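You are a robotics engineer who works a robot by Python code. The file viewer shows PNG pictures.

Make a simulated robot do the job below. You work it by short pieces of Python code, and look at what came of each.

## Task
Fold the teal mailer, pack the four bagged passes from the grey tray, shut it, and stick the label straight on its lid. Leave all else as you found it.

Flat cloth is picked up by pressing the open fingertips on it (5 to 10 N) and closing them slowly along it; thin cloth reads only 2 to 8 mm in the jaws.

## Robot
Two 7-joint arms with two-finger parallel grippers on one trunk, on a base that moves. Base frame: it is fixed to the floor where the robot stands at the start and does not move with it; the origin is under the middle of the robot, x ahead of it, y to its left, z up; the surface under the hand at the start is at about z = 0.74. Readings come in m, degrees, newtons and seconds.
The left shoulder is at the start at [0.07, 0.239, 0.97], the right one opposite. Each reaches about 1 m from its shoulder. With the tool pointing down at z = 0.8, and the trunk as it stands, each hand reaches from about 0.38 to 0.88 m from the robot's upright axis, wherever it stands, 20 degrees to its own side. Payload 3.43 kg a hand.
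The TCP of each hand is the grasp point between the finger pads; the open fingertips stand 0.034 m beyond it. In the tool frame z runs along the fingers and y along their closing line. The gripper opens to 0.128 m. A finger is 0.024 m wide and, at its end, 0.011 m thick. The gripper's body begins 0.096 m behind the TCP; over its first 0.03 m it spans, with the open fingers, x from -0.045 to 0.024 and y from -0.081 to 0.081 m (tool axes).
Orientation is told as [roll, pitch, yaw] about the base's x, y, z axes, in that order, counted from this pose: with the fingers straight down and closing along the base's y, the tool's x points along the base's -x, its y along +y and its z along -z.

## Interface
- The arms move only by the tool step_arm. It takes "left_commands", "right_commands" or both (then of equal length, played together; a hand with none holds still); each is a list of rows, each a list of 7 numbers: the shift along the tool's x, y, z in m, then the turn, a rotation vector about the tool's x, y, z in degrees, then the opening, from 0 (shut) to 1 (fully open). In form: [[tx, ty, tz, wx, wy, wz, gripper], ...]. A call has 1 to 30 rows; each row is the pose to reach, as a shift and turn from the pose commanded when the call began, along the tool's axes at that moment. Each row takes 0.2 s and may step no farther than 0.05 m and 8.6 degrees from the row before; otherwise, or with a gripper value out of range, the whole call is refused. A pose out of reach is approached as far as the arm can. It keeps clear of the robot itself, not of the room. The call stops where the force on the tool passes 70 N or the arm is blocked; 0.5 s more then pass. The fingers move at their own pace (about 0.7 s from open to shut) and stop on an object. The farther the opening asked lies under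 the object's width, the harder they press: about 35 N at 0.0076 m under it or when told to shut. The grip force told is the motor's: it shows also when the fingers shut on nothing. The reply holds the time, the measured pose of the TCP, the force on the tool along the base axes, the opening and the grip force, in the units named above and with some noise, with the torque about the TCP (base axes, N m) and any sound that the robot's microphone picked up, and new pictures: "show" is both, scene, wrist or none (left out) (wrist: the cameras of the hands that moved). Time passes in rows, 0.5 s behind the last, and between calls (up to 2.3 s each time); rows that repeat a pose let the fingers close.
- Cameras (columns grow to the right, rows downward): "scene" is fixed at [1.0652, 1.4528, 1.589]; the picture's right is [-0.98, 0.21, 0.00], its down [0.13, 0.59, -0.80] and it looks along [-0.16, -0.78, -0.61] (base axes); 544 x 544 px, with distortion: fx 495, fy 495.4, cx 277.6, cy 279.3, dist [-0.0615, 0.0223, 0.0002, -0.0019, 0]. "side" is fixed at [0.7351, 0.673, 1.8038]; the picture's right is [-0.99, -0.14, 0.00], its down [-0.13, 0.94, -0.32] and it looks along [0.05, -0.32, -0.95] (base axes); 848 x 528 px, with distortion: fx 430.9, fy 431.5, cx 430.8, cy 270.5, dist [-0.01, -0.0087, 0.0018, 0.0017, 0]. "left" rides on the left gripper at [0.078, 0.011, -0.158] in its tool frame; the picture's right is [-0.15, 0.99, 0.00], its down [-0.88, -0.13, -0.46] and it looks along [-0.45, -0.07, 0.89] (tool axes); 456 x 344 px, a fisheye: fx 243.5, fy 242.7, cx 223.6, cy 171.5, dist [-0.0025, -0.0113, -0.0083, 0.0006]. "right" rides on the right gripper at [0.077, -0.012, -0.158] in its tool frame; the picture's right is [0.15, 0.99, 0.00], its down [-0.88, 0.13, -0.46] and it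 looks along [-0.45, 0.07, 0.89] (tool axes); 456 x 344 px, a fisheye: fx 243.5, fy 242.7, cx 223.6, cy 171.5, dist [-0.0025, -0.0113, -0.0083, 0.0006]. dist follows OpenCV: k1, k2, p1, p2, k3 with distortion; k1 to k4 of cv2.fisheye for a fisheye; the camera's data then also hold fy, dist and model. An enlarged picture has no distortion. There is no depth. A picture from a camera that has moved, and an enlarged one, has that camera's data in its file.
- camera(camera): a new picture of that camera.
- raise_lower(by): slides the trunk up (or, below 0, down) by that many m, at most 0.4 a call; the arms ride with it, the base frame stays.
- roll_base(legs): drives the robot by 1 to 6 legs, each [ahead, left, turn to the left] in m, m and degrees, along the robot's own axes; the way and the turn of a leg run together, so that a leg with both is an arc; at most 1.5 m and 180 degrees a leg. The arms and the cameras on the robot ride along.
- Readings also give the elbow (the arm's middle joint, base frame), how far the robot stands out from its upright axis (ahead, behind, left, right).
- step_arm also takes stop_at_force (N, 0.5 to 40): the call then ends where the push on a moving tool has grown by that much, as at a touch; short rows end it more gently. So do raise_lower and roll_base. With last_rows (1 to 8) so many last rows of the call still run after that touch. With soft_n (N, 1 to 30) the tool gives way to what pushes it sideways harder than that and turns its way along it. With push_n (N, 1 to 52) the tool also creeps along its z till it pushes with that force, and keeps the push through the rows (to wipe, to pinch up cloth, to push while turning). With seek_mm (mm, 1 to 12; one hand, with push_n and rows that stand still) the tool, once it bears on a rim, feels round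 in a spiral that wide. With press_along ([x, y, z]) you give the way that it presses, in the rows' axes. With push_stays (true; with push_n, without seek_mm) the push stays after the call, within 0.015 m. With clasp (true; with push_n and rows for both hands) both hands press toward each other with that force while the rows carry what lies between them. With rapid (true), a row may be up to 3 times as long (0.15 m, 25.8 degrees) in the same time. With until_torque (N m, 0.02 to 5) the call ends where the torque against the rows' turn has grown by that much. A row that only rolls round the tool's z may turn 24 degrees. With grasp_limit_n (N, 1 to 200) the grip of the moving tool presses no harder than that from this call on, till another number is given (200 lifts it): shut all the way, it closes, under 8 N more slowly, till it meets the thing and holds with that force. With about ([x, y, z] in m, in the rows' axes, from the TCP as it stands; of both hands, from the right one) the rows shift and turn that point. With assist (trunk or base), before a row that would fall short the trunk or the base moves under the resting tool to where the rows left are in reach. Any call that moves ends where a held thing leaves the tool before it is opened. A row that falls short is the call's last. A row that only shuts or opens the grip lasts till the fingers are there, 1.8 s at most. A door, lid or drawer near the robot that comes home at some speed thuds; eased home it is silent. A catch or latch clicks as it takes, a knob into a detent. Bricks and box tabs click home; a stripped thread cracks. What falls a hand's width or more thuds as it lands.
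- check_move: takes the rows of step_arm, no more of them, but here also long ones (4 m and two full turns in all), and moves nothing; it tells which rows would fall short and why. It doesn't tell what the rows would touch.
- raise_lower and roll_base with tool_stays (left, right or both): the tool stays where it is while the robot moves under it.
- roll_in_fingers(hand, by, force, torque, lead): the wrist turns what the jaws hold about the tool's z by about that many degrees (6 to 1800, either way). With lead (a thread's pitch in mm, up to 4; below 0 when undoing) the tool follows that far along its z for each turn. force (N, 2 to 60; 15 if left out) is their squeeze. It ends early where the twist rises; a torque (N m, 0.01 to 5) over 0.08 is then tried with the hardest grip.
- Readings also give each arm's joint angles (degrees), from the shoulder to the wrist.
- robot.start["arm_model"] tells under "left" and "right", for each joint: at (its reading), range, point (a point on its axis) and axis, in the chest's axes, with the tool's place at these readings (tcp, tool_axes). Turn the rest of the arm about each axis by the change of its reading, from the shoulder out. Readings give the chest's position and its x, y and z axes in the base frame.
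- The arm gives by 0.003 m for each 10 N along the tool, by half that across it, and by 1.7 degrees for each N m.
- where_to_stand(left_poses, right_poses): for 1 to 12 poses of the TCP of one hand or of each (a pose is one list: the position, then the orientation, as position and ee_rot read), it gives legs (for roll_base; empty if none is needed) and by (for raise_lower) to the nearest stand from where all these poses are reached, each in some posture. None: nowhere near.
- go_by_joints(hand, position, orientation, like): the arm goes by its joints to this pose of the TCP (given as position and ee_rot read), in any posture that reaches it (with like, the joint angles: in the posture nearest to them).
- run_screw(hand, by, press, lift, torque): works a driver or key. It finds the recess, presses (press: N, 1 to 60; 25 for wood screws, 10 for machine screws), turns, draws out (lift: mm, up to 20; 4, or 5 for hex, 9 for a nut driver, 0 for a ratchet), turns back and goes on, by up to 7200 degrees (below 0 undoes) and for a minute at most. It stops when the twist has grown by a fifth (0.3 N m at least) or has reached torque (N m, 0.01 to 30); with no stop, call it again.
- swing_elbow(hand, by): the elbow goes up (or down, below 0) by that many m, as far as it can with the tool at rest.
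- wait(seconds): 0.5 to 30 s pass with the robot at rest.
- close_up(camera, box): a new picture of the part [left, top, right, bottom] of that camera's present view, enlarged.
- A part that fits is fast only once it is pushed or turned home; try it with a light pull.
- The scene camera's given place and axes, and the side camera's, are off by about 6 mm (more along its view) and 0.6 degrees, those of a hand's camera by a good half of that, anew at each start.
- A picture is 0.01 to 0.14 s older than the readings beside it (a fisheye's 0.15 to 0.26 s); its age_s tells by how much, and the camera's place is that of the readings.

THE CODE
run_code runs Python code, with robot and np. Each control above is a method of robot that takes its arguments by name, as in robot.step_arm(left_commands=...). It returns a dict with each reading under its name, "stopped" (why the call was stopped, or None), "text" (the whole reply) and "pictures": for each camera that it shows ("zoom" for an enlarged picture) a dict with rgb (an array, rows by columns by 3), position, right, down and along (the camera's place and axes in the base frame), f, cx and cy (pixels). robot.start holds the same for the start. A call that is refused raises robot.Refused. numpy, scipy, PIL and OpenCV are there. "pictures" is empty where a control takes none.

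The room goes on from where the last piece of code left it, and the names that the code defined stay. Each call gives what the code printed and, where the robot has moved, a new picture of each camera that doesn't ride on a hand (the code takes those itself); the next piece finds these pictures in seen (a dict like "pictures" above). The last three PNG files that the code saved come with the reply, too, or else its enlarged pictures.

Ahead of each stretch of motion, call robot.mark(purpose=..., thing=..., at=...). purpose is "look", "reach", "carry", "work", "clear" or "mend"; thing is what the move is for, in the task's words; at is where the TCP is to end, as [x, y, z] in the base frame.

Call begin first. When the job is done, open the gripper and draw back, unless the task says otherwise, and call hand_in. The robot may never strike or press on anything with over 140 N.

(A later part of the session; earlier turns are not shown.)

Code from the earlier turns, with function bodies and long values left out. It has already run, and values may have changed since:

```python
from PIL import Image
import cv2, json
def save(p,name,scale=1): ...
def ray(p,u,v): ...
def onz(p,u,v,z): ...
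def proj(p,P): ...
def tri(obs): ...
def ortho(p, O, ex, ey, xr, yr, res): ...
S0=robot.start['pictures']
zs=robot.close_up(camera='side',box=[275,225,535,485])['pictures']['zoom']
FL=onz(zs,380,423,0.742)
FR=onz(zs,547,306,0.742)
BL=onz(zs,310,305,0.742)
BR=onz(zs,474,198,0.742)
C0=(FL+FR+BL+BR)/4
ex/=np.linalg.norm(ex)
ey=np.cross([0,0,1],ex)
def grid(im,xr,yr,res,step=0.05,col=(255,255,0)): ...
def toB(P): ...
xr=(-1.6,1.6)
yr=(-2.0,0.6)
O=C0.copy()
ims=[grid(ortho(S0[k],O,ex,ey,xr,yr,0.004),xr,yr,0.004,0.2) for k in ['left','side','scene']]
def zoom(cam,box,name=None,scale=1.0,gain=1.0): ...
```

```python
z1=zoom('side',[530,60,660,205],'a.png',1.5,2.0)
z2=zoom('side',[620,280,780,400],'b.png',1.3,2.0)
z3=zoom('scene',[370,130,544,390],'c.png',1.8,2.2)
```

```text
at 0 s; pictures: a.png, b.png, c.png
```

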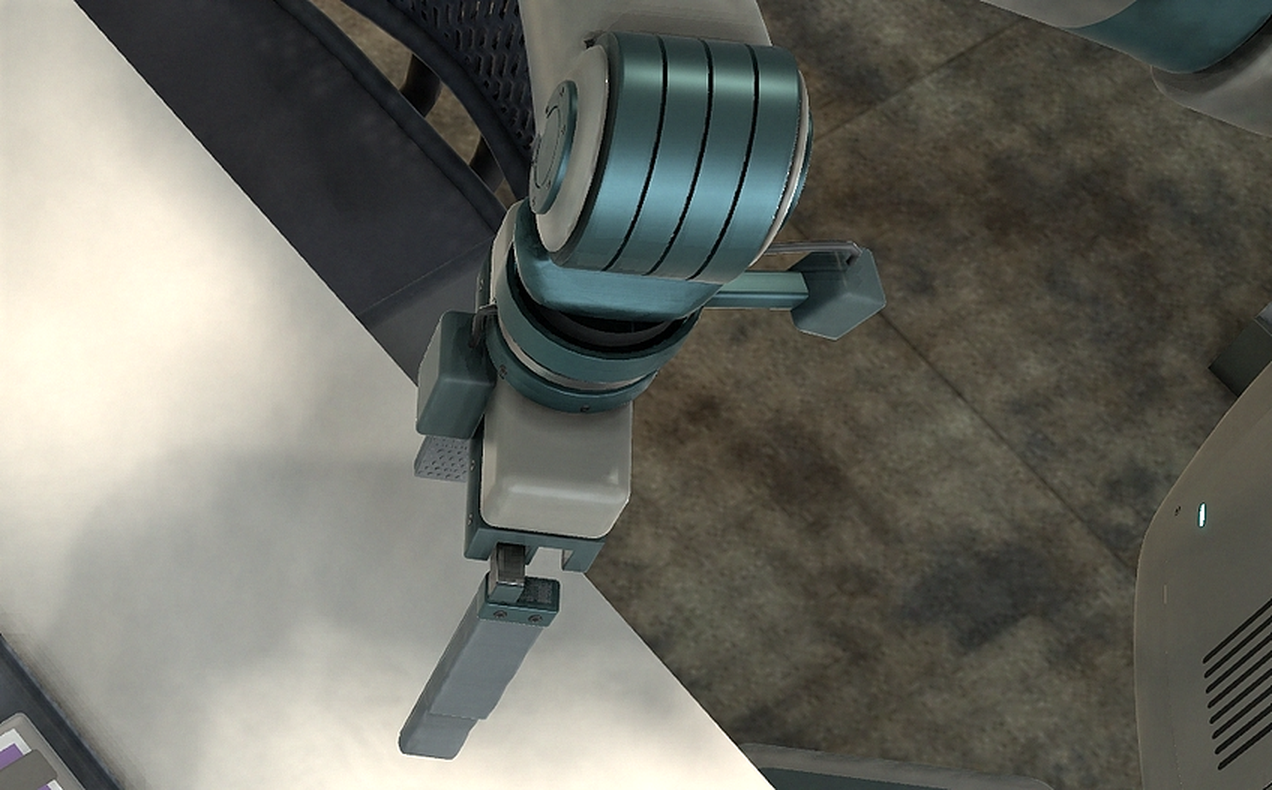

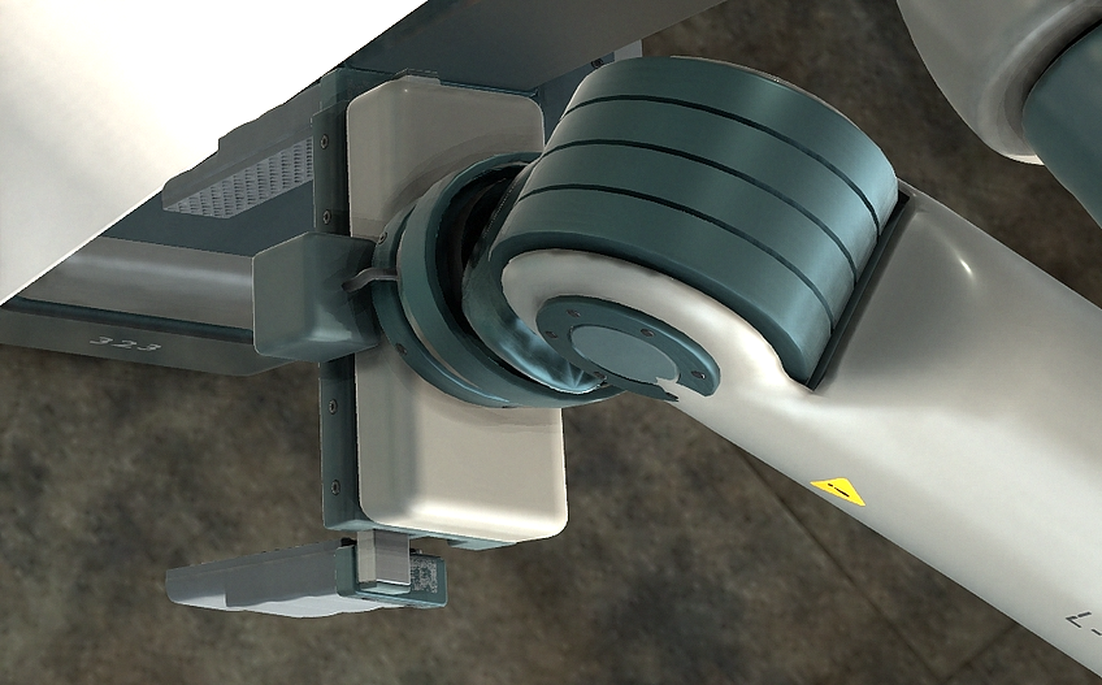

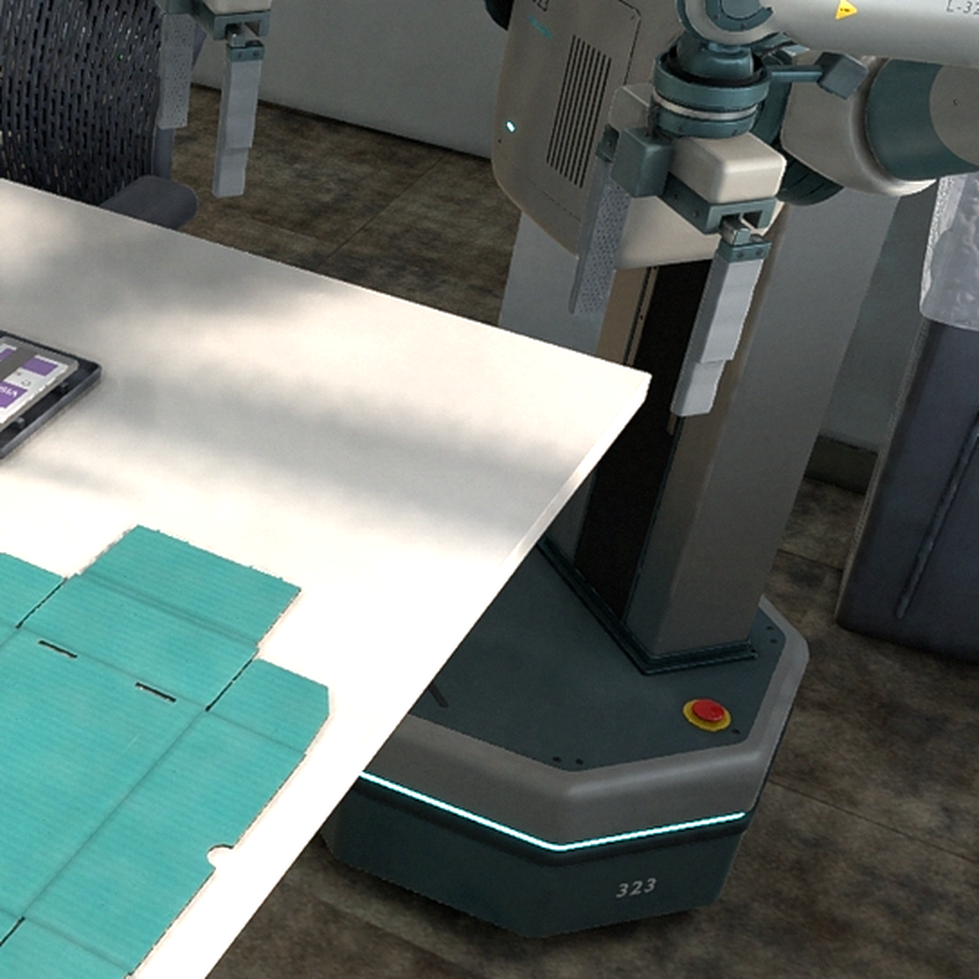

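```python
z1=zoom('left',[340,40,456,260],'a.png',2.5,2.2)
p=robot.camera(camera='left')['pictures']['left']
Image.fromarray(np.clip(p['rgb'].astype(float)*1.8,0,255).astype(np.uint8)).rotate(-90,expand=True).resize((344*3,456*3),Image.LANCZOS).save('b.png')
p=robot.camera(camera='right')['pictures']['right']
Image.fromarray(np.clip(p['rgb'].astype(float)*1.8,0,255).astype(np.uint8)).rotate(-90,expand=True).resize((344*3,456*3),Image.LANCZOS).save('c.png')
```

```text
at 0 s; pictures: a.png, b.png, c.png
```

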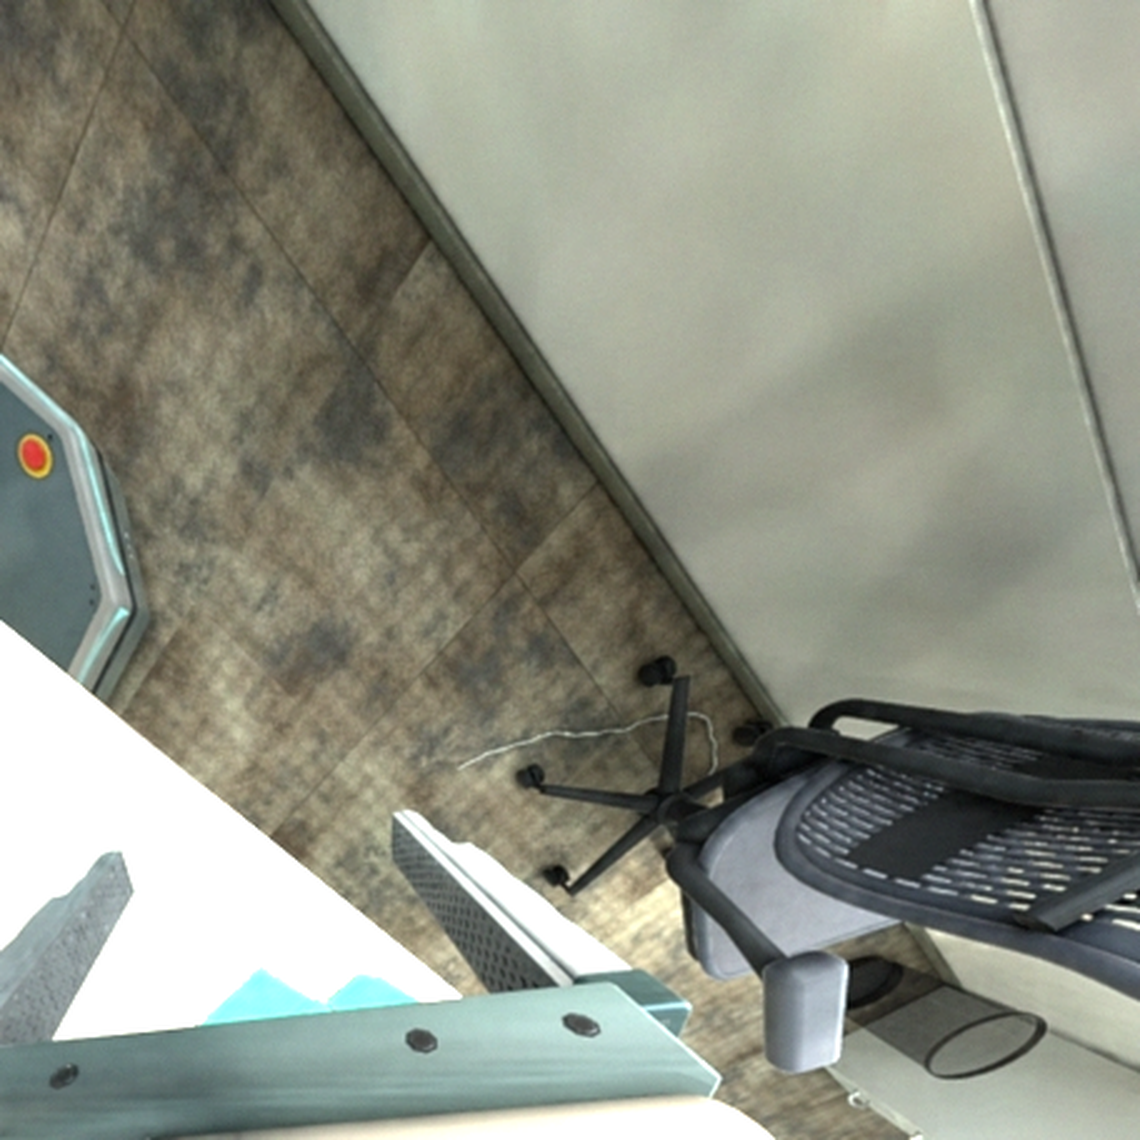

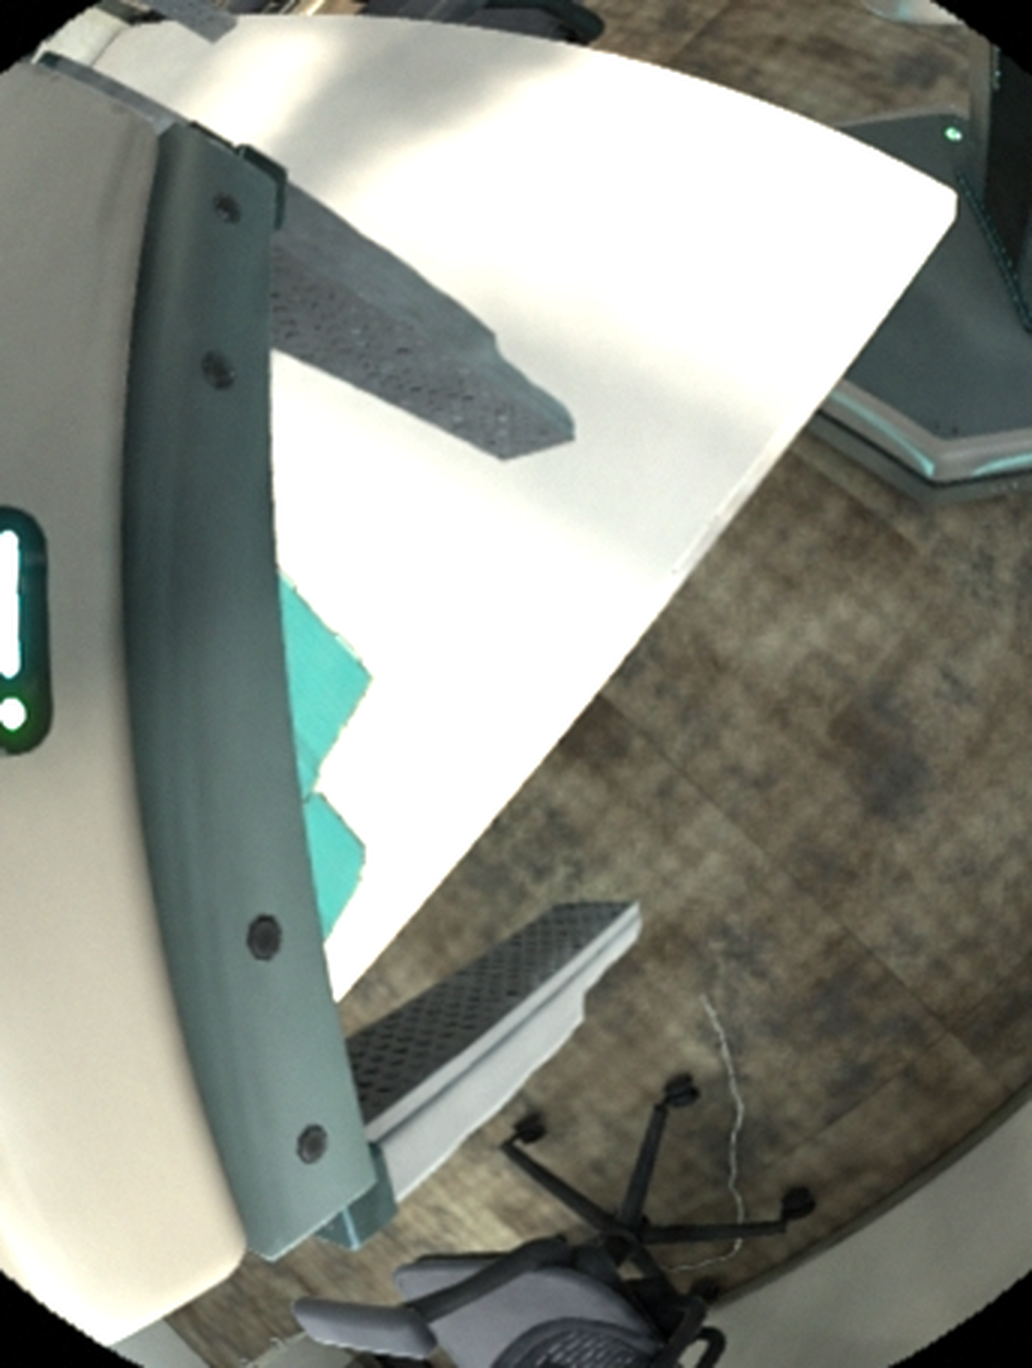

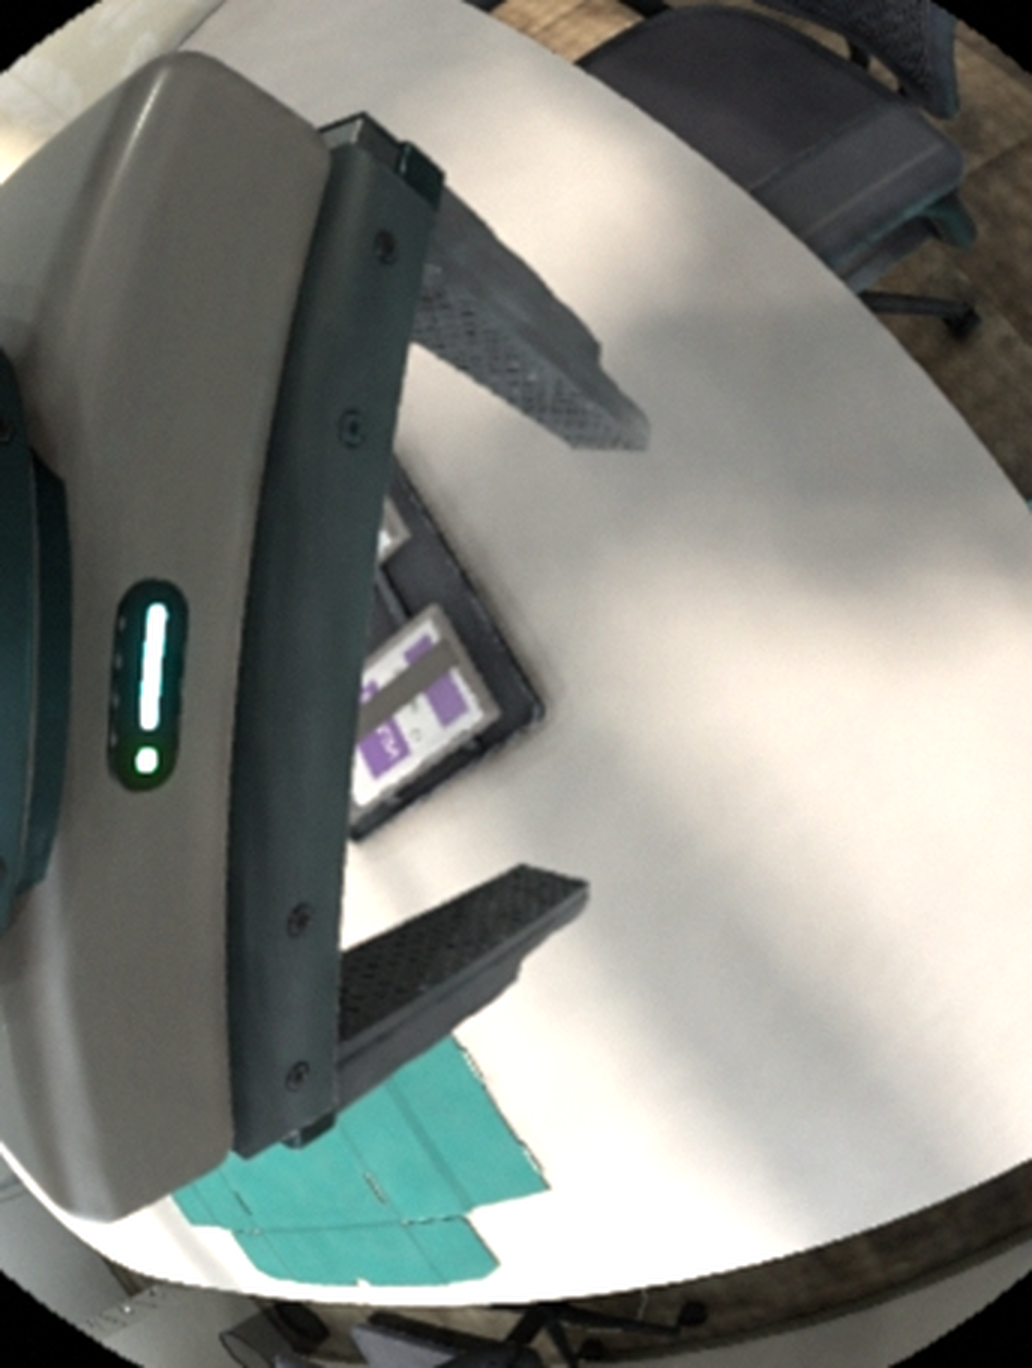

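```python
import sys, os
print(sys.version, os.cpu_count())
from scipy.spatial.transform import Rotation as Rot, Slerp
from scipy.optimize import least_squares
zl=zoom('left',[340,40,456,260]); print(zl['rgb'].shape)
sc=1140/zl['rgb'].shape[1]
def pr(n,p,u,v,zs_):
    print(n,[tuple(toB(onz(p,u,v,z)).round(2)) for z in zs_])
pr('hub',zl,668/sc,805/sc,[0.12])
pr('arm rest near end',zl,800/sc,960/sc,[0.62,0.68,0.74])
pr('seat corner',zl,712/sc,975/sc,[0.42,0.48])
pr('back bottom',zl,780/sc,820/sc,[0.5,0.55,0.6])
pr('spine knee1',zl,775/sc,738/sc,[0.4,0.45,0.5])
pr('spine knee2',zl,830/sc,712/sc,[0.4,0.45,0.5])
pr('back side',zl,1030/sc,925/sc,[0.8,0.85,0.9])
pr('spine top',zl,1139/sc,795/sc,[0.85,0.9,0.95])
for u,v in [(0,355),(70,415),(128,485),(150,620),(113,715)]: pr('base',zl,u/sc,v/sc,[0.02,0.1,0.25])
z2=zoom('left',[420,120,456,260],'a.png',2.0,2.2)
z3=zoom('side',[600,0,848,330],'b.png',1.4,2.2)
z4=zoom('scene',[330,0,544,400],'c.png',2.0,2.2)
```

```text
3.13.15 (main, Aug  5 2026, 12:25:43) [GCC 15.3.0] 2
(456, 456, 3)
hub [(np.float64(-0.51), np.float64(-0.73), np.float64(0.12))]
arm rest near end [(np.float64(-0.41), np.float64(-0.53), np.float64(0.62)), (np.float64(-0.3), np.float64(-0.5), np.float64(0.68)), (np.float64(-0.2), np.float64(-0.47), np.float64(0.74))]
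seat corner [(np.float64(-0.66), np.float64(-0.48), np.float64(0.42)), (np.float64(-0.56), np.float64(-0.47), np.float64(0.48))]
back bottom [(np.float64(-0.29), np.float64(-0.67), np.float64(0.5)), (np.float64(-0.23), np.float64(-0.64), np.float64(0.55)), (np.float64(-0.17), np.float64(-0.61), np.float64(0.6))]
spine knee1 [(np.float64(-0.26), np.float64(-0.78), np.float64(0.4)), (np.float64(-0.21), np.float64(-0.75), np.float64(0.45)), (np.float64(-0.16), np.float64(-0.71), np.float64(0.5))]
spine knee2 [(np.float64(-0.28), np.float64(-0.85), np.float64(0.4)), (np.float64(-0.23), np.float64(-0.81), np.float64(0.45)), (np.float64(-0.18), np.float64(-0.78), np.float64(0.5))]
back side [(np.float64(-0.21), np.float64(-0.6), np.float64(0.8)), (np.float64(-0.11), np.float64(-0.55), np.float64(0.85)), (np.float64(-0.0), np.float64(-0.5), np.float64(0.9))]
spine top [(np.float64(-0.03), np.float64(-0.62), np.float64(0.85)), (np.float64(0.06), np.float64(-0.56), np.float64(0.9)), (np.float64(0.15), np.float64(-0.5), np.float64(0.95))]
base [(np.float64(1.15), np.float64(-0.39), np.float64(0.02)), (np.float64(1.1), np.float64(-0.39), np.float64(0.1)), (np.float64(1.01), np.float64(-0.37), np.float64(0.25))]
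base [(np.float64(1.02), np.float64(-0.41), np.float64(0.02)), (np.float64(0.98), np.float64(-0.4), np.float64(0.1)), (np.float64(0.9), np.float64(-0.38), np.float64(0.25))]
base [(np.float64(0.88), np.float64(-0.39), np.float64(0.02)), (np.float64(0.85), np.float64(-0.38), np.float64(0.1)), (np.float64(0.79), np.float64(-0.37), np.float64(0.25))]
base [(np.float64(0.72), np.float64(-0.23), np.float64(0.02)), (np.float64(0.7), np.float64(-0.23), np.float64(0.1)), (np.float64(0.67), np.float64(-0.24), np.float64(0.25))]
base [(np.float64(0.68), np.float64(0.0), np.float64(0.02)), (np.float64(0.66), np.float64(-0.02), np.float64(0.1)), (np.float64(0.64), np.float64(-0.06), np.float64(0.25))]
at 0 s; pictures: a.png, b.png, c.png
```

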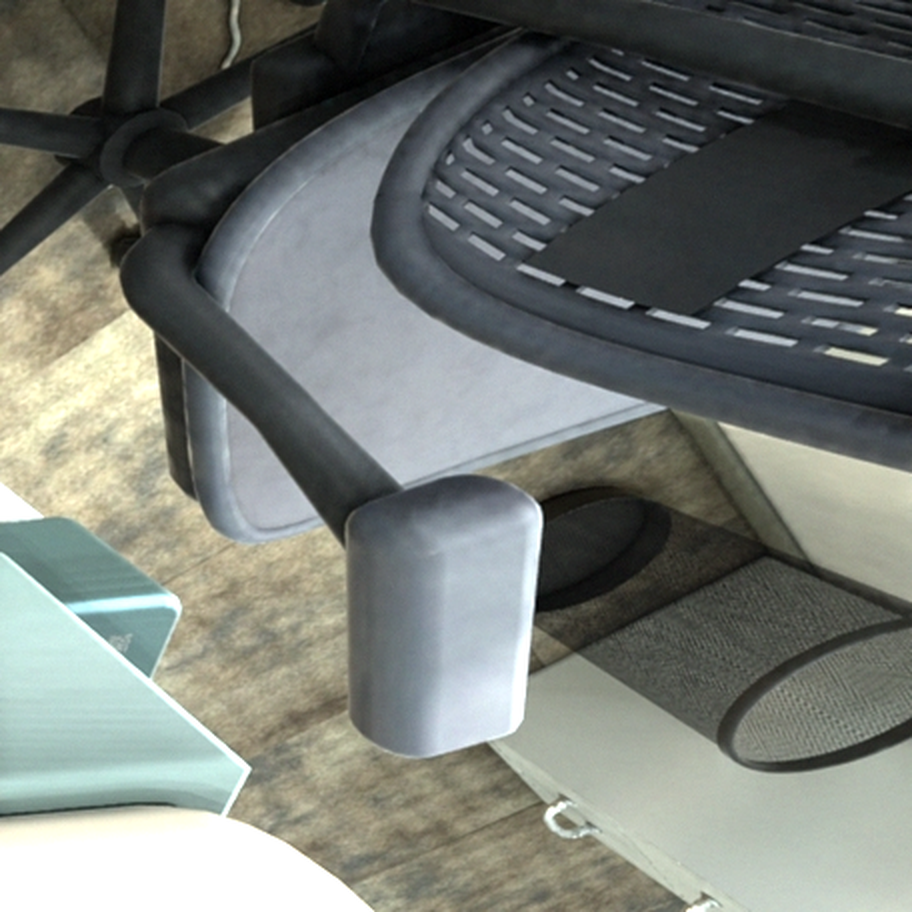

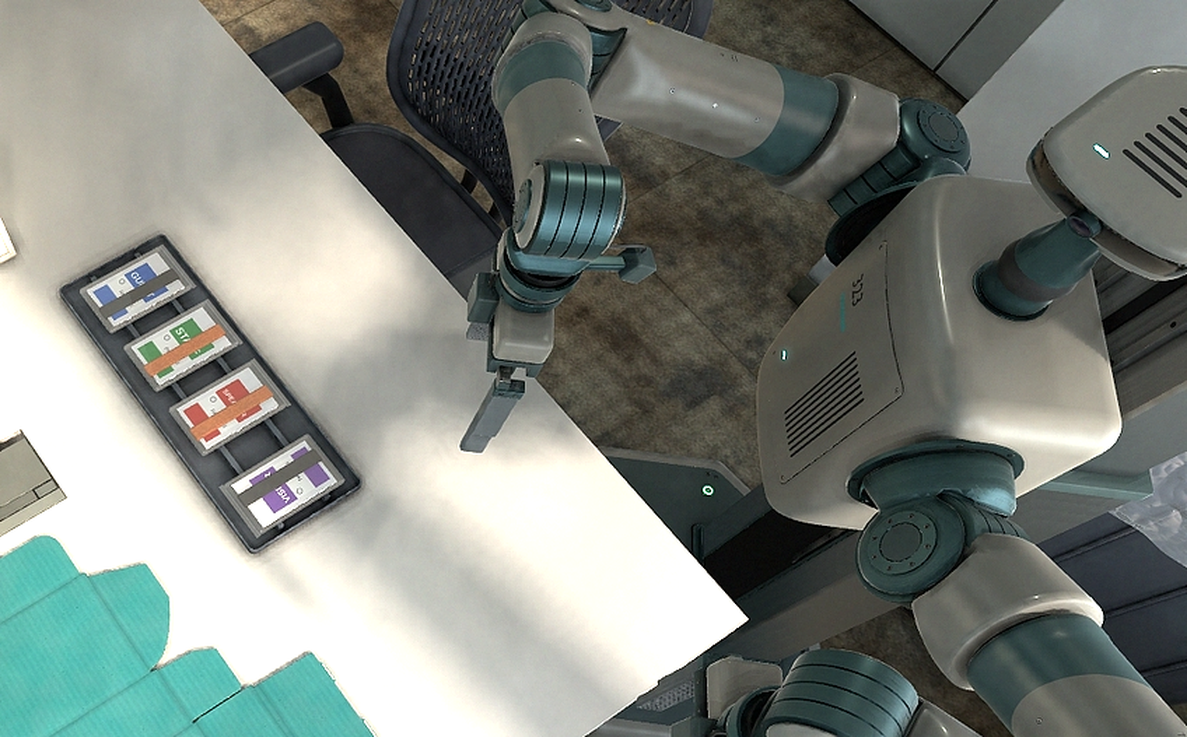

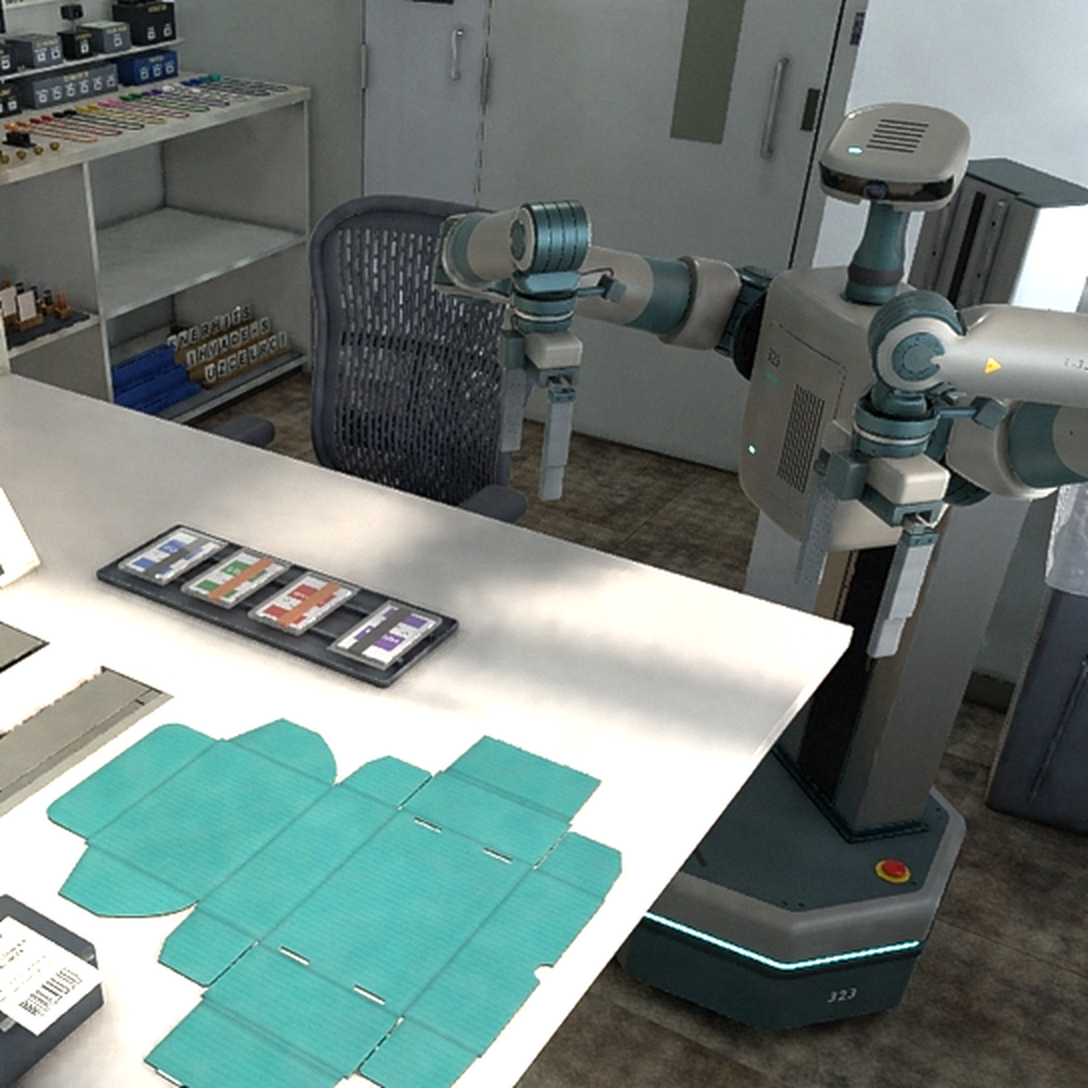

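```python
np.set_printoptions(suppress=True,precision=4,linewidth=170)
AM=robot.start['arm_model']
def rotm(a,t):
    a=np.asarray(a,float);a=a/np.linalg.norm(a);K=np.array([[0,-a[2],a[1]],[a[2],0,-a[0]],[-a[1],a[0],0]])
    return np.eye(3)+np.sin(t)*K+(1-np.cos(t))*K@K
_AM={h:dict(at=np.array(AM[h]['at']),pt=np.array(AM[h]['point']),ax=np.array(AM[h]['axis']),tcp=np.array(AM[h]['tcp']),R=Rot.from_matrix(np.array(AM[h]['tool_axes']).T).as_matrix(),rg=np.array(AM[h]['range'])) for h in AM}
def fk(h,q):
    m=_AM[h];R=np.eye(3);t=np.zeros(3);P=[];A=[]
    for i in range(7):
        P.append(R@m['pt'][i]+t);A.append(R@m['ax'][i])
        Ri=rotm(m['ax'][i],np.radians(q[i]-m['at'][i]))
        t=R@(m['pt'][i]-Ri@m['pt'][i])+t;R=R@Ri
    return R@m['tcp']+t,R@m['R'],np.array(P),np.array(A)
def ik(h,p,R,q0,it=60,k0=0.15):
    q=np.array(q0,float);rg=_AM[h]['rg'];mid=rg.mean(1);hw=(rg[:,1]-rg[:,0])/2
    for n in range(it):
        t,Rc,P,A=fk(h,q)
        e=np.r_[p-t,0.3*Rot.from_matrix(R@Rc.T).as_rotvec()]
        J=np.vstack([np.cross(A,t-P).T,0.3*A.T])
        Ji=J.T@np.linalg.inv(J@J.T+1e-4*np.eye(6))
        u=(q-mid)/hw; g=-(u**5)*k0*(n<it-8)
        dq=Ji@e+(np.eye(7)-Ji@J)@g
        dq*=min(1,0.25/np.abs(dq).max()) if np.abs(dq).max()>0 else 1
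        q=np.clip(q+np.degrees(dq),rg[:,0],rg[:,1])
    t,Rc,P,A=fk(h,q)
    return q,np.linalg.norm(p-t),np.degrees(np.linalg.norm(Rot.from_matrix(R@Rc.T).as_rotvec())),P
# hand orientation in blank axes (x right, y away, z up): yaw about z, then lean of the wrist toward (+x deg), (+y deg)
RD=np.array([[0,-1,0],[-1,0,0],[0,0,-1.]]).T
def ori(yaw=0,lx=0,ly=0):
    v=np.radians([-ly,lx,0.])
    return Rot.from_rotvec(v).as_matrix()@Rot.from_euler('z',yaw,degrees=True).as_matrix()@RD
def B2chest(stand,tip,R):
    x,y,hd,zc=stand; Rc=Rot.from_euler('z',90+hd,degrees=True).as_matrix()
    tcp=np.array(tip)-0.034*R[:,2]+[0,0,0.74]
    return Rc.T@(tcp-[x,y,zc]),Rc.T@R,Rc
for stand in [(0.15,-0.42,0,1.17),(0.15,-0.42,0,1.3),(0.15,-0.45,10,1.25)]:
  print(stand)
  for h,tests in {'left':[((-.03,.03,0),ori(0,-20,0)),((-.28,0,0),ori(0)),((-.28,0,0),ori(90)),((-.28,0,0),ori(-90)),((-.1,0,.1),ori(0,-35)),((-.15,-.1,0.02),ori(0)),((-.33,.13,.07),ori(90,0,-80)),((-.33,.13,.07),ori(-90,0,-80)),((0,0,.09),ori(-90,0,-80))],
     'right':[((.05,-.155,0),ori(0)),((.05,-.08,.06),ori(0,0,-35)),((.28,0,0),ori(0)),((.28,0,0),ori(90)),((.28,0,0),ori(-90)),((.1,.32,0),ori(0)),((.38,.27,0),ori(90)),((.38,.27,0),ori(-90))]}.items():
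    for tip,R in tests:
        p,Rr,Rc=B2chest(stand,tip,R)
        q,e,er,P=ik(h,p,Rr,_AM[h]['at'],120)
        print(' ',h,tip,q.round(0),round(e,3),round(er,1),'elbow',(Rc@P[3]+[stand[0],stand[1],stand[3]]).round(2))
```

```text
(0.15, -0.42, 0, 1.17)
  left (-0.03, 0.03, 0) [-66. 147.  23. 124.  70. -15.  91.] 0.031 3.2 elbow [-0.31 -0.01  1.29]
  left (-0.28, 0, 0) [-57. 125.  10. 122.  77. -38.  60.] 0.0 0.0 elbow [-0.44 -0.13  1.28]
  left (-0.28, 0, 0) [-58. 121.  15. 122.  77. -42. 148.] 0.0 0.0 elbow [-0.45 -0.14  1.27]
  left (-0.28, 0, 0) [-57. 125.  10. 122.  77. -37. -30.] 0.0 0.0 elbow [-0.44 -0.13  1.28]
  left (-0.1, 0, 0.1) [-54. 118.  22. 127. 122. -28.  26.] 0.0 0.0 elbow [-0.46 -0.17  1.27]
  left (-0.15, -0.1, 0.02) [-66. 134.  19. 144.  50. -49. 105.] 0.023 2.6 elbow [-0.39 -0.06  1.27]
  left (-0.33, 0.13, 0.07) [ 155.  147. -147.  122.   35.  -22.   90.] 0.148 14.1 elbow [-0.34 -0.48  0.84]
  left (-0.33, 0.13, 0.07) [  5.  80. -57. 119. -59. -51.  40.] 0.0 0.0 elbow [-0.51 -0.33  1.07]
  left (0, 0, 0.09) [ -66.  147.   88.  144. -164. -114. -172.] 0.513 138.7 elbow [-0.29 -0.01  1.33]
  right (0.05, -0.155, 0) [  76.   -7. -109.  124. -111.   83.  -46.] 0.0 0.0 elbow [0.31 0.05 1.06]
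  right (0.05, -0.08, 0.06) [  90.  -22. -119.  130. -123.  100.  -23.] 0.0 0.0 elbow [0.2  0.03 1.16]
  right (0.28, 0, 0) [  76.   35. -103.  128. -112.   81.  -84.] 0.0 0.0 elbow [0.61 0.   1.07]
  right (0.28, 0, 0) [  91.   30. -121.  128. -110.   66. -168.] 0.0 0.0 elbow [0.58 0.03 1.16]
  right (0.28, 0, 0) [  75.   35. -102.  128. -112.   82.    6.] 0.0 0.0 elbow [0.61 0.   1.07]
  right (0.1, 0.32, 0) [  78.   -8.  -95.   34.  -94.   78. -137.] 0.0 0.0 elbow [0.3  0.06 1.08]
  right (0.38, 0.27, 0) [  84.   31. -106.   77.  -91.   71. -172.] 0.0 51.6 elbow [0.59 0.03 1.12]
  right (0.38, 0.27, 0) [ 79.  32. -96.  77. -97.  77. -44.] 0.0 0.0 elbow [0.59 0.02 1.09]
(0.15, -0.42, 0, 1.3)
  left (-0.03, 0.03, 0) [-66. 147.  23. 118.  31. -15. 125.] 0.204 18.8 elbow [-0.31 -0.01  1.42]
  left (-0.28, 0, 0) [ 24.  66. -56. 110.  58. -72.  42.] 0.0 0.0 elbow [-0.47 -0.25  1.13]
  left (-0.28, 0, 0) [-66. 134.  11. 113.  57. -23. 172.] 0.126 11.6 elbow [-0.39 -0.06  1.4 ]
  left (-0.28, 0, 0) [ 26.  66. -58. 110.  58. -72. -48.] 0.0 0.0 elbow [-0.47 -0.25  1.13]
  left (-0.1, 0, 0.1) [-66. 126.  21. 119. 135. -11.   5.] 0.084 8.7 elbow [-0.43 -0.1   1.38]
  left (-0.15, -0.1, 0.02) [-66. 147.  11. 137.  22. -42. 133.] 0.156 16.7 elbow [-0.32 -0.01  1.42]
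  left (-0.33, 0.13, 0.07) [ 152.  147. -147.  109.   28.   -2.   91.] 0.269 24.3 elbow [-0.34 -0.49  0.98]
  left (-0.33, 0.13, 0.07) [  1.  65. -56.  99. -75. -48.  49.] 0.0 0.0 elbow [-0.47 -0.33  1.1 ]
  left (0, 0, 0.09) [ -66.  147.   78.  144. -164. -112. -172.] 0.618 144.3 elbow [-0.29 -0.01  1.45]
  right (0.05, -0.155, 0) [  58.   -2. -114.  112. -127.   84.  -57.] 0.0 0.0 elbow [0.34 0.   1.07]
  right (0.05, -0.08, 0.06) [  69.  -17. -130.  118. -143.  103.  -32.] 0.0 0.0 elbow [0.24 0.02 1.14]
  right (0.28, 0, 0) [  60.   34. -102.  115. -126.   77.  -91.] 0.0 0.0 elbow [ 0.6  -0.03  1.11]
  right (0.28, 0, 0) [  80.   25. -131.  115. -122.   56. -166.] 0.0 0.0 elbow [0.55 0.04 1.21]
  right (0.28, 0, 0) [  59.   34. -101.  115. -126.   78.   -2.] 0.0 0.0 elbow [ 0.6  -0.04  1.1 ]
  right (0.1, 0.32, 0) [  67.  -12.  -95.   22.  -99.   68. -143.] 0.023 0.8 elbow [0.27 0.03 1.14]
  right (0.38, 0.27, 0) [  74.   25. -111.   64.  -91.   59. -172.] 0.0 56.7 elbow [0.55 0.03 1.18]
  right (0.38, 0.27, 0) [  67.   27.  -94.   63. -103.   68.  -50.] 0.0 0.0 elbow [0.55 0.01 1.14]
(0.15, -0.45, 10, 1.25)
  left (-0.03, 0.03, 0) [-66. 147.  31. 111.  86. -15.  71.] 0.192 18.9 elbow [-0.37 -0.12  1.38]
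  left (-0.28, 0, 0) [-66. 147.  15. 106.  87. -23.  57.] 0.087 8.2 elbow [-0.38 -0.12  1.37]
  left (-0.28, 0, 0) [-66. 147.  15. 106.  87. -23. 147.] 0.088 8.2 elbow [-0.38 -0.12  1.37]
  left (-0.28, 0, 0) [-66. 147.  15. 106.  87. -23. -33.] 0.087 8.2 elbow [-0.38 -0.12  1.37]
  left (-0.1, 0, 0.1) [-66. 139.  31. 112. 145. -21.   2.] 0.073 7.4 elbow [-0.42 -0.16  1.36]
  left (-0.15, -0.1, 0.02) [-66. 147.  24. 131.  50. -39. 105.] 0.105 12.0 elbow [-0.37 -0.12  1.37]
  left (-0.33, 0.13, 0.07) [ -7.  32.  -6. 101.  28. -10.  93.] 0.0 0.0 elbow [-0.32 -0.47  0.89]
  left (-0.33, 0.13, 0.07) [-66. 142.   4. 112. -46. -95.  70.] 0.3 27.0 elbow [-0.41 -0.15  1.36]
  left (0, 0, 0.09) [ -66.  147.   83.  144. -164. -113. -172.] 0.619 150.9 elbow [-0.36 -0.12  1.4 ]
  right (0.05, -0.155, 0) [  67.    5. -112.  120. -122.   83.  -49.] 0.0 0.0 elbow [0.32 0.04 1.07]
  right (0.05, -0.08, 0.06) [  81.  -12. -128.  126. -133.  100.  -21.] 0.0 0.0 elbow [0.19 0.04 1.16]
  right (0.28, 0, 0) [  62.   46.  -98.  123. -122.   79.  -88.] 0.0 0.0 elbow [ 0.61 -0.02  1.09]
  right (0.28, 0, 0) [  82.   40. -125.  123. -120.   62. -167.] 0.0 0.0 elbow [0.57 0.04 1.18]
  right (0.28, 0, 0) [  61.   46.  -96.  123. -123.   79.    2.] 0.0 0.0 elbow [ 0.61 -0.02  1.09]
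  right (0.1, 0.32, 0) [  72.    1.  -94.   30.  -96.   72. -140.] 0.0 0.0 elbow [0.28 0.05 1.11]
  right (0.38, 0.27, 0) [  78.   40. -109.   73.  -91.   62. -172.] 0.0 53.3 elbow [0.57 0.03 1.17]
  right (0.38, 0.27, 0) [  69.   41.  -91.   73. -101.   71.  -47.] 0.0 0.0 elbow [0.57 0.02 1.13]
at 0 s; pictures: none, as the robot has not moved
```

```python
def f3(v): return np.round(np.asarray(v,float),3).tolist()
for n,u,v,z in [('bin corner',990,805,0),('bin2',1087,835,0),('col FL',850,840,0.28),('col BL',928,828,0.28),('col FR',778,752,0.28),('base corner',775,1030,0.03),('base c2',900,1005,0.03),('wallfoot',985,705,0)]:
    P=onz(z4,u/2,v/2,z); print(n,f3(P),f3(toB(P)))
stand=(0.13,-0.42,0,1.25)
for h,q0,tests in [('left',[55,30,-100,115,55,-77,90],[((-.03,.03,0.25),ori(0,-20,0)),((-.03,.03,0),ori(0,-20,0)),((-.15,-.05,0),ori(0,-35,0)),((-.28,0,0),ori(0)),((-.28,0,0),ori(-90)),((-.1,0,.16),ori(0,-35)),((-.1,0,.02),ori(0,10)),((-.16,-.1,0.02),ori(0)),((-.16,.1,0.02),ori(0,-45)),((-.33,.13,.07),ori(90,0,-80)),((-.33,.13,.07),ori(-90,0,-80)),((0,-.04,.09),ori(-90,0,-80)),((0,-.04,.09),ori(90,0,-80))]),
  ('left',[55,30,-100,115,-125,77,-90],[((-.03,.03,0.25),ori(0,-20,0)),((-.03,.03,0),ori(0,-20,0)),((-.15,-.05,0),ori(0,-35,0)),((-.28,0,0),ori(0)),((-.28,0,0),ori(90)),((-.1,0,.16),ori(0,-35)),((-.1,0,.02),ori(0,10)),((-.16,-.1,0.02),ori(0)),((-.16,.1,0.02),ori(0,-45)),((-.33,.13,.07),ori(90,0,-80)),((-.33,.13,.07),ori(-90,0,-80)),((0,-.04,.09),ori(-90,0,-80)),((0,-.04,.09),ori(90,0,-80))]),
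  ('right',[60,20,-100,115,-120,80,-80],[((.05,-.165,0),ori(0)),((.05,-.08,.06),ori(0,0,-35)),((.05,-.05,.05),ori(0,0,-45)),((.28,0,0),ori(0)),((.125,.31,0),ori(0)),((.125,.2,0.17),ori(0,0,15)),((.1,.14,0.02),ori(0,55,0)),((.1,.05,0.06),ori(0,55,0))])]:
    for tip,R in tests:
        p,Rr,Rc=B2chest(stand,tip,R)
        q,e,er,P=ik(h,p,Rr,q0,100,0.05)
        print(' ',h,tip,q.round(0),round(e,3),round(er,1),'elbow',(Rc@P[3]+[stand[0],stand[1],stand[3]]).round(2))
```

```text
bin corner [-0.591, -0.191, 0.0] [1.559, -0.352, 0.0]
bin2 [-0.715, -0.074, 0.0] [1.573, -0.522, 0.0]
col FL [-0.038, 0.13, 0.28] [0.932, -0.223, 0.28]
col BL [-0.171, 0.129, 0.28] [1.032, -0.311, 0.28]
col FR [-0.037, -0.1, 0.28] [1.085, -0.051, 0.28]
base corner [0.1, 0.265, 0.03] [0.74, -0.232, 0.03]
base c2 [-0.118, 0.259, 0.03] [0.907, -0.372, 0.03]
wallfoot [-0.784, -0.495, 0.0] [1.905, -0.255, 0.0]
  left (-0.03, 0.03, 0.25) [ 82.  55. -81. 131.  93. -75.  76.] 0.0 0.0 elbow [-0.44 -0.08  1.22]
  left (-0.03, 0.03, 0) [ 52.  50. -85. 117.  66. -61.  66.] 0.0 0.0 elbow [-0.42 -0.12  1.07]
  left (-0.15, -0.05, 0) [ 42.  74. -86. 117.  93. -38.  27.] 0.0 0.0 elbow [-0.51 -0.25  1.14]
  left (-0.28, 0, 0) [ 54.  71. -88. 117.  64. -68.  52.] 0.0 0.0 elbow [-0.5  -0.21  1.15]
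  left (-0.28, 0, 0) [ 60.  71. -95. 117.  64. -65. -37.] 0.0 0.0 elbow [-0.5  -0.21  1.16]
  left (-0.1, 0, 0.16) [ 60.  73. -79. 128.  97. -54.  46.] 0.0 0.0 elbow [-0.51 -0.22  1.18]
  left (-0.1, 0, 0.02) [  66.   43. -101.  124.   59.  -88.   86.] 0.0 0.0 elbow [-0.38 -0.05  1.11]
  left (-0.16, -0.1, 0.02) [ 50.  64. -92. 139.  50. -80.  79.] 0.0 0.0 elbow [-0.48 -0.18  1.11]
  left (-0.16, 0.1, 0.02) [ 41.  61. -67.  89. 116. -56.   4.] 0.0 0.0 elbow [-0.47 -0.19  1.08]
  left (-0.33, 0.13, 0.07) [-24.  32.   7. 109.  -4.  -7. 127.] 0.0 0.0 elbow [-0.34 -0.47  0.91]
  left (-0.33, 0.13, 0.07) [ 35.  72. -98. 109. -64. -62.  47.] 0.0 0.0 elbow [-0.51 -0.26  1.12]
  left (0, -0.04, 0.09) [  7.  37. -90. 130. -73. -91.  -3.] 0.0 0.0 elbow [-0.34 -0.31  0.89]
  left (0, -0.04, 0.09) [-23.  28. -53. 130. -78. -60. 169.] 0.0 0.0 elbow [-0.29 -0.48  0.88]
  left (-0.03, 0.03, 0.25) [  82.   55.  -82.  131.  -87.   75. -105.] 0.0 0.0 elbow [-0.44 -0.08  1.22]
  left (-0.03, 0.03, 0) [  56.   51.  -90.  117. -114.   58. -113.] 0.0 0.0 elbow [-0.42 -0.11  1.09]
  left (-0.15, -0.05, 0) [  42.   74.  -85.  117.  -87.   38. -153.] 0.0 0.0 elbow [-0.51 -0.25  1.14]
  left (-0.28, 0, 0) [  58.   71.  -93.  117. -116.   66. -128.] 0.0 0.0 elbow [-0.5  -0.21  1.16]
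  left (-0.28, 0, 0) [  48.   71.  -81.  117. -117.   70.  -40.] 0.0 0.0 elbow [-0.5  -0.22  1.14]
  left (-0.1, 0, 0.16) [  60.   73.  -79.  128.  -83.   54. -134.] 0.0 0.0 elbow [-0.51 -0.22  1.18]
  left (-0.1, 0, 0.02) [  69.   43. -105.  124. -120.   86.  -92.] 0.0 0.0 elbow [-0.37 -0.04  1.12]
  left (-0.16, -0.1, 0.02) [  52.   64.  -94.  139. -130.   79. -100.] 0.0 0.0 elbow [-0.48 -0.18  1.12]
  left (-0.16, 0.1, 0.02) [  26.   55.  -42.   89.  -76.   68. -172.] 0.0 0.0 elbow [-0.45 -0.22  1.03]
  left (-0.33, 0.13, 0.07) [ -22.   24.   14.  109. -131.   12. -112.] 0.0 0.0 elbow [-0.29 -0.47  0.88]
  left (-0.33, 0.13, 0.07) [  68.   78. -138.  144. -164.   82. -151.] 0.305 74.9 elbow [-0.52 -0.26  1.19]
  left (0, -0.04, 0.09) [  68.  -23. -147.  135. -131.  115.  -59.] 0.133 49.2 elbow [ 0.08 -0.    1.08]
  left (0, -0.04, 0.09) [  68.  -23. -147.  135. -131.  115.  121.] 0.133 49.1 elbow [ 0.08 -0.    1.08]
  right (0.05, -0.165, 0) [  64.   -2. -113.  121. -124.   86.  -51.] 0.0 0.0 elbow [0.33 0.02 1.05]
  right (0.05, -0.08, 0.06) [  77.  -17. -128.  126. -137.  104.  -26.] 0.0 0.0 elbow [0.22 0.03 1.14]
  right (0.05, -0.05, 0.05) [  75.  -20. -134.  122. -143.  109.  -25.] 0.0 0.0 elbow [0.2  0.02 1.13]
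  right (0.28, 0, 0) [  65.   38. -102.  122. -122.   79.  -90.] 0.0 0.0 elbow [ 0.61 -0.03  1.09]
  right (0.125, 0.31, 0) [  71.   -3.  -95.   37.  -98.   73. -138.] 0.0 0.0 elbow [0.32 0.05 1.11]
  right (0.125, 0.2, 0.17) [  87.    8.  -98.   67.  -77.   89. -121.] 0.0 0.0 elbow [0.4  0.08 1.22]
  right (0.1, 0.14, 0.02) [  43.   31.  -70.   88.  -82.   44. -151.] 0.0 0.0 elbow [ 0.57 -0.08  0.98]
  right (0.1, 0.05, 0.06) [  51.   40.  -86.  109.  -94.   30. -129.] 0.0 0.0 elbow [ 0.62 -0.08  1.03]
at 0 s; pictures: none, as the robot has not moved
```

```python
ST={}
LOG=[]
def upd(r):
    for k,v in r.items():
        if k not in('pictures','text','arm_model'): ST[k]=v
    return r
upd(robot.start)
def standB():
    x,y,h=ST['robot x, y, heading']; p=toB([x,y,0]); return p[0],p[1],h-np.degrees(np.arctan2(ey[1],ey[0]))
robot.mark(purpose='reach',thing='teal mailer',at=[0.80,0.59,0.95])
r=upd(robot.raise_lower(by=0.28)); print(r['text'])
r=upd(robot.roll_base(legs=[[-0.03,0.45,-48.4]])); print(r['text']); print(standB())
```

```text
clock: 3.9
left_position: [0.3356, 0.4849, 1.2412]
left_ee_rot: [0.0, 0.1, 0.0]
left_wrist_force: [-0.4, 0.2, -0.6]
left_moment: [0.0, 0.0, 0.03]
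left_grip_width: 0.128
left_gripper_force: 0.0
left_joint angles: [22.2, 118.8, -2.6, 123.7, 124.0, -91.9, 27.9]
left_elbow: [0.0242, 0.6138, 1.4513]
right_position: [0.5145, 0.0885, 1.2338]
right_ee_rot: [-0.1, 0.1, 0.0]
right_wrist_force: [0.4, -0.6, -0.7]
right_moment: [0.0, 0.02, 0.0]
right_grip_width: 0.1278
right_gripper_force: 0.1
right_joint angles: [103.4, 3.0, -71.8, 89.6, -76.0, 108.5, -89.0]
right_elbow: [0.4869, -0.232, 1.358]
trunk travel left (down, up): [-0.73, 0.21]
robot x, y, heading: [0.0018, 0.0005, 0.2]
stands out: [0.582, 0.299, 0.705, 0.308]
chest position: [0.0044, 0.0033, 1.2478]
chest axes: [[1.0, 0.0, -0.003], [0.0, 1.0, -0.0022], [0.003, 0.0022, 1.0]]
clock: 7.3
left_position: [0.7375, 0.4813, 1.241]
left_ee_rot: [-0.3, 0.0, -48.2]
left_wrist_force: [-0.6, -0.1, -0.6]
left_moment: [0.0, 0.01, 0.02]
left_grip_width: 0.128
left_gripper_force: 0.1
left_joint angles: [22.1, 118.8, -2.6, 123.7, 124.1, -91.9, 27.9]
left_elbow: [0.6267, 0.8002, 1.4502]
right_position: [0.5615, 0.0842, 1.2348]
right_ee_rot: [-0.3, 0.1, -48.1]
right_wrist_force: [0.2, 0.0, 0.5]
right_moment: [-0.02, 0.0, 0.01]
right_grip_width: 0.1278
right_gripper_force: 0.2
right_joint angles: [103.5, 2.9, -71.7, 89.5, -76.0, 108.6, -89.0]
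right_elbow: [0.3043, -0.1078, 1.3579]
trunk travel left (down, up): [-0.728, 0.212]
robot x, y, heading: [0.1457, 0.4079, -48.3]
stands out: [0.582, 0.299, 0.706, 0.307]
chest position: [0.1566, 0.4087, 1.2462]
chest axes: [[0.6658, -0.7461, -0.0029], [0.7461, 0.6658, -0.0028], [0.004, -0.0003, 1.0]]
(np.float64(0.6103850462463778), np.float64(-0.3076033318714524), np.float64(-0.12951081926921404))
at 7 s; pictures: scene, side
```

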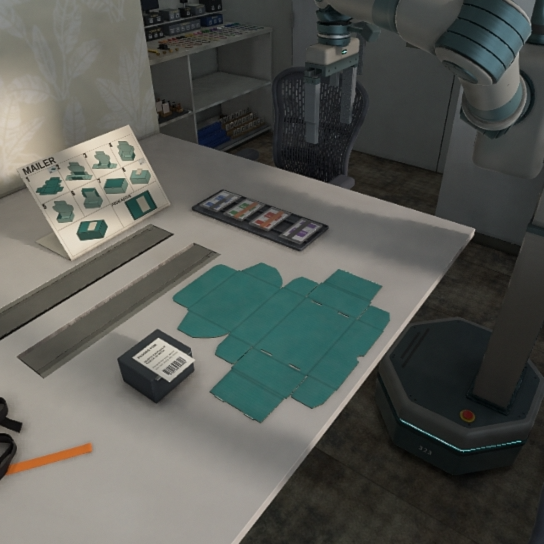

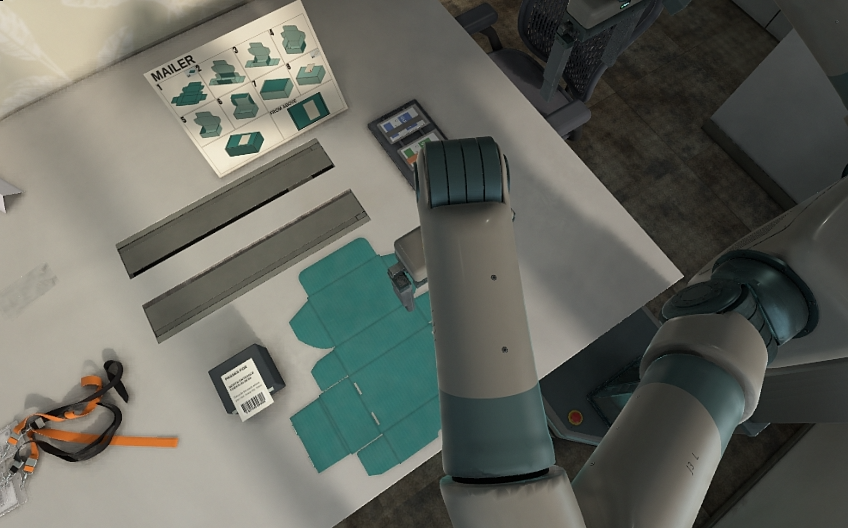

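```python
CAL=[]
def grab(cam,box=None):
    p=robot.camera(camera=cam)['pictures'][cam] if box is None else robot.close_up(camera=cam,box=[int(b) for b in box])['pictures']['zoom']
    p=dict(p); p['cam']=cam; p['st']=dict(ST); return p
def show(p,name,scale=1,gain=1.0,rot=0):
    im=Image.fromarray(np.clip(p['rgb'].astype(float)*gain,0,255).astype(np.uint8))
    if scale!=1: im=im.resize((int(im.width*scale),int(im.height*scale)),Image.LANCZOS)
    if rot: im=im.rotate(rot,expand=True)
    im.save(name)
L1=grab('left'); R1=grab('right'); L1z=grab('left',[340,0,456,220]); L1b=grab('left',[120,40,400,260]); R1z=grab('right',[200,20,456,240])
show(L1,'a.png',2.2,1.6); show(L1z,'b.png',2.2,2.0); show(R1,'c.png',2.2,1.6)
```

```text
at 7 s; pictures: a.png, b.png, c.png
```

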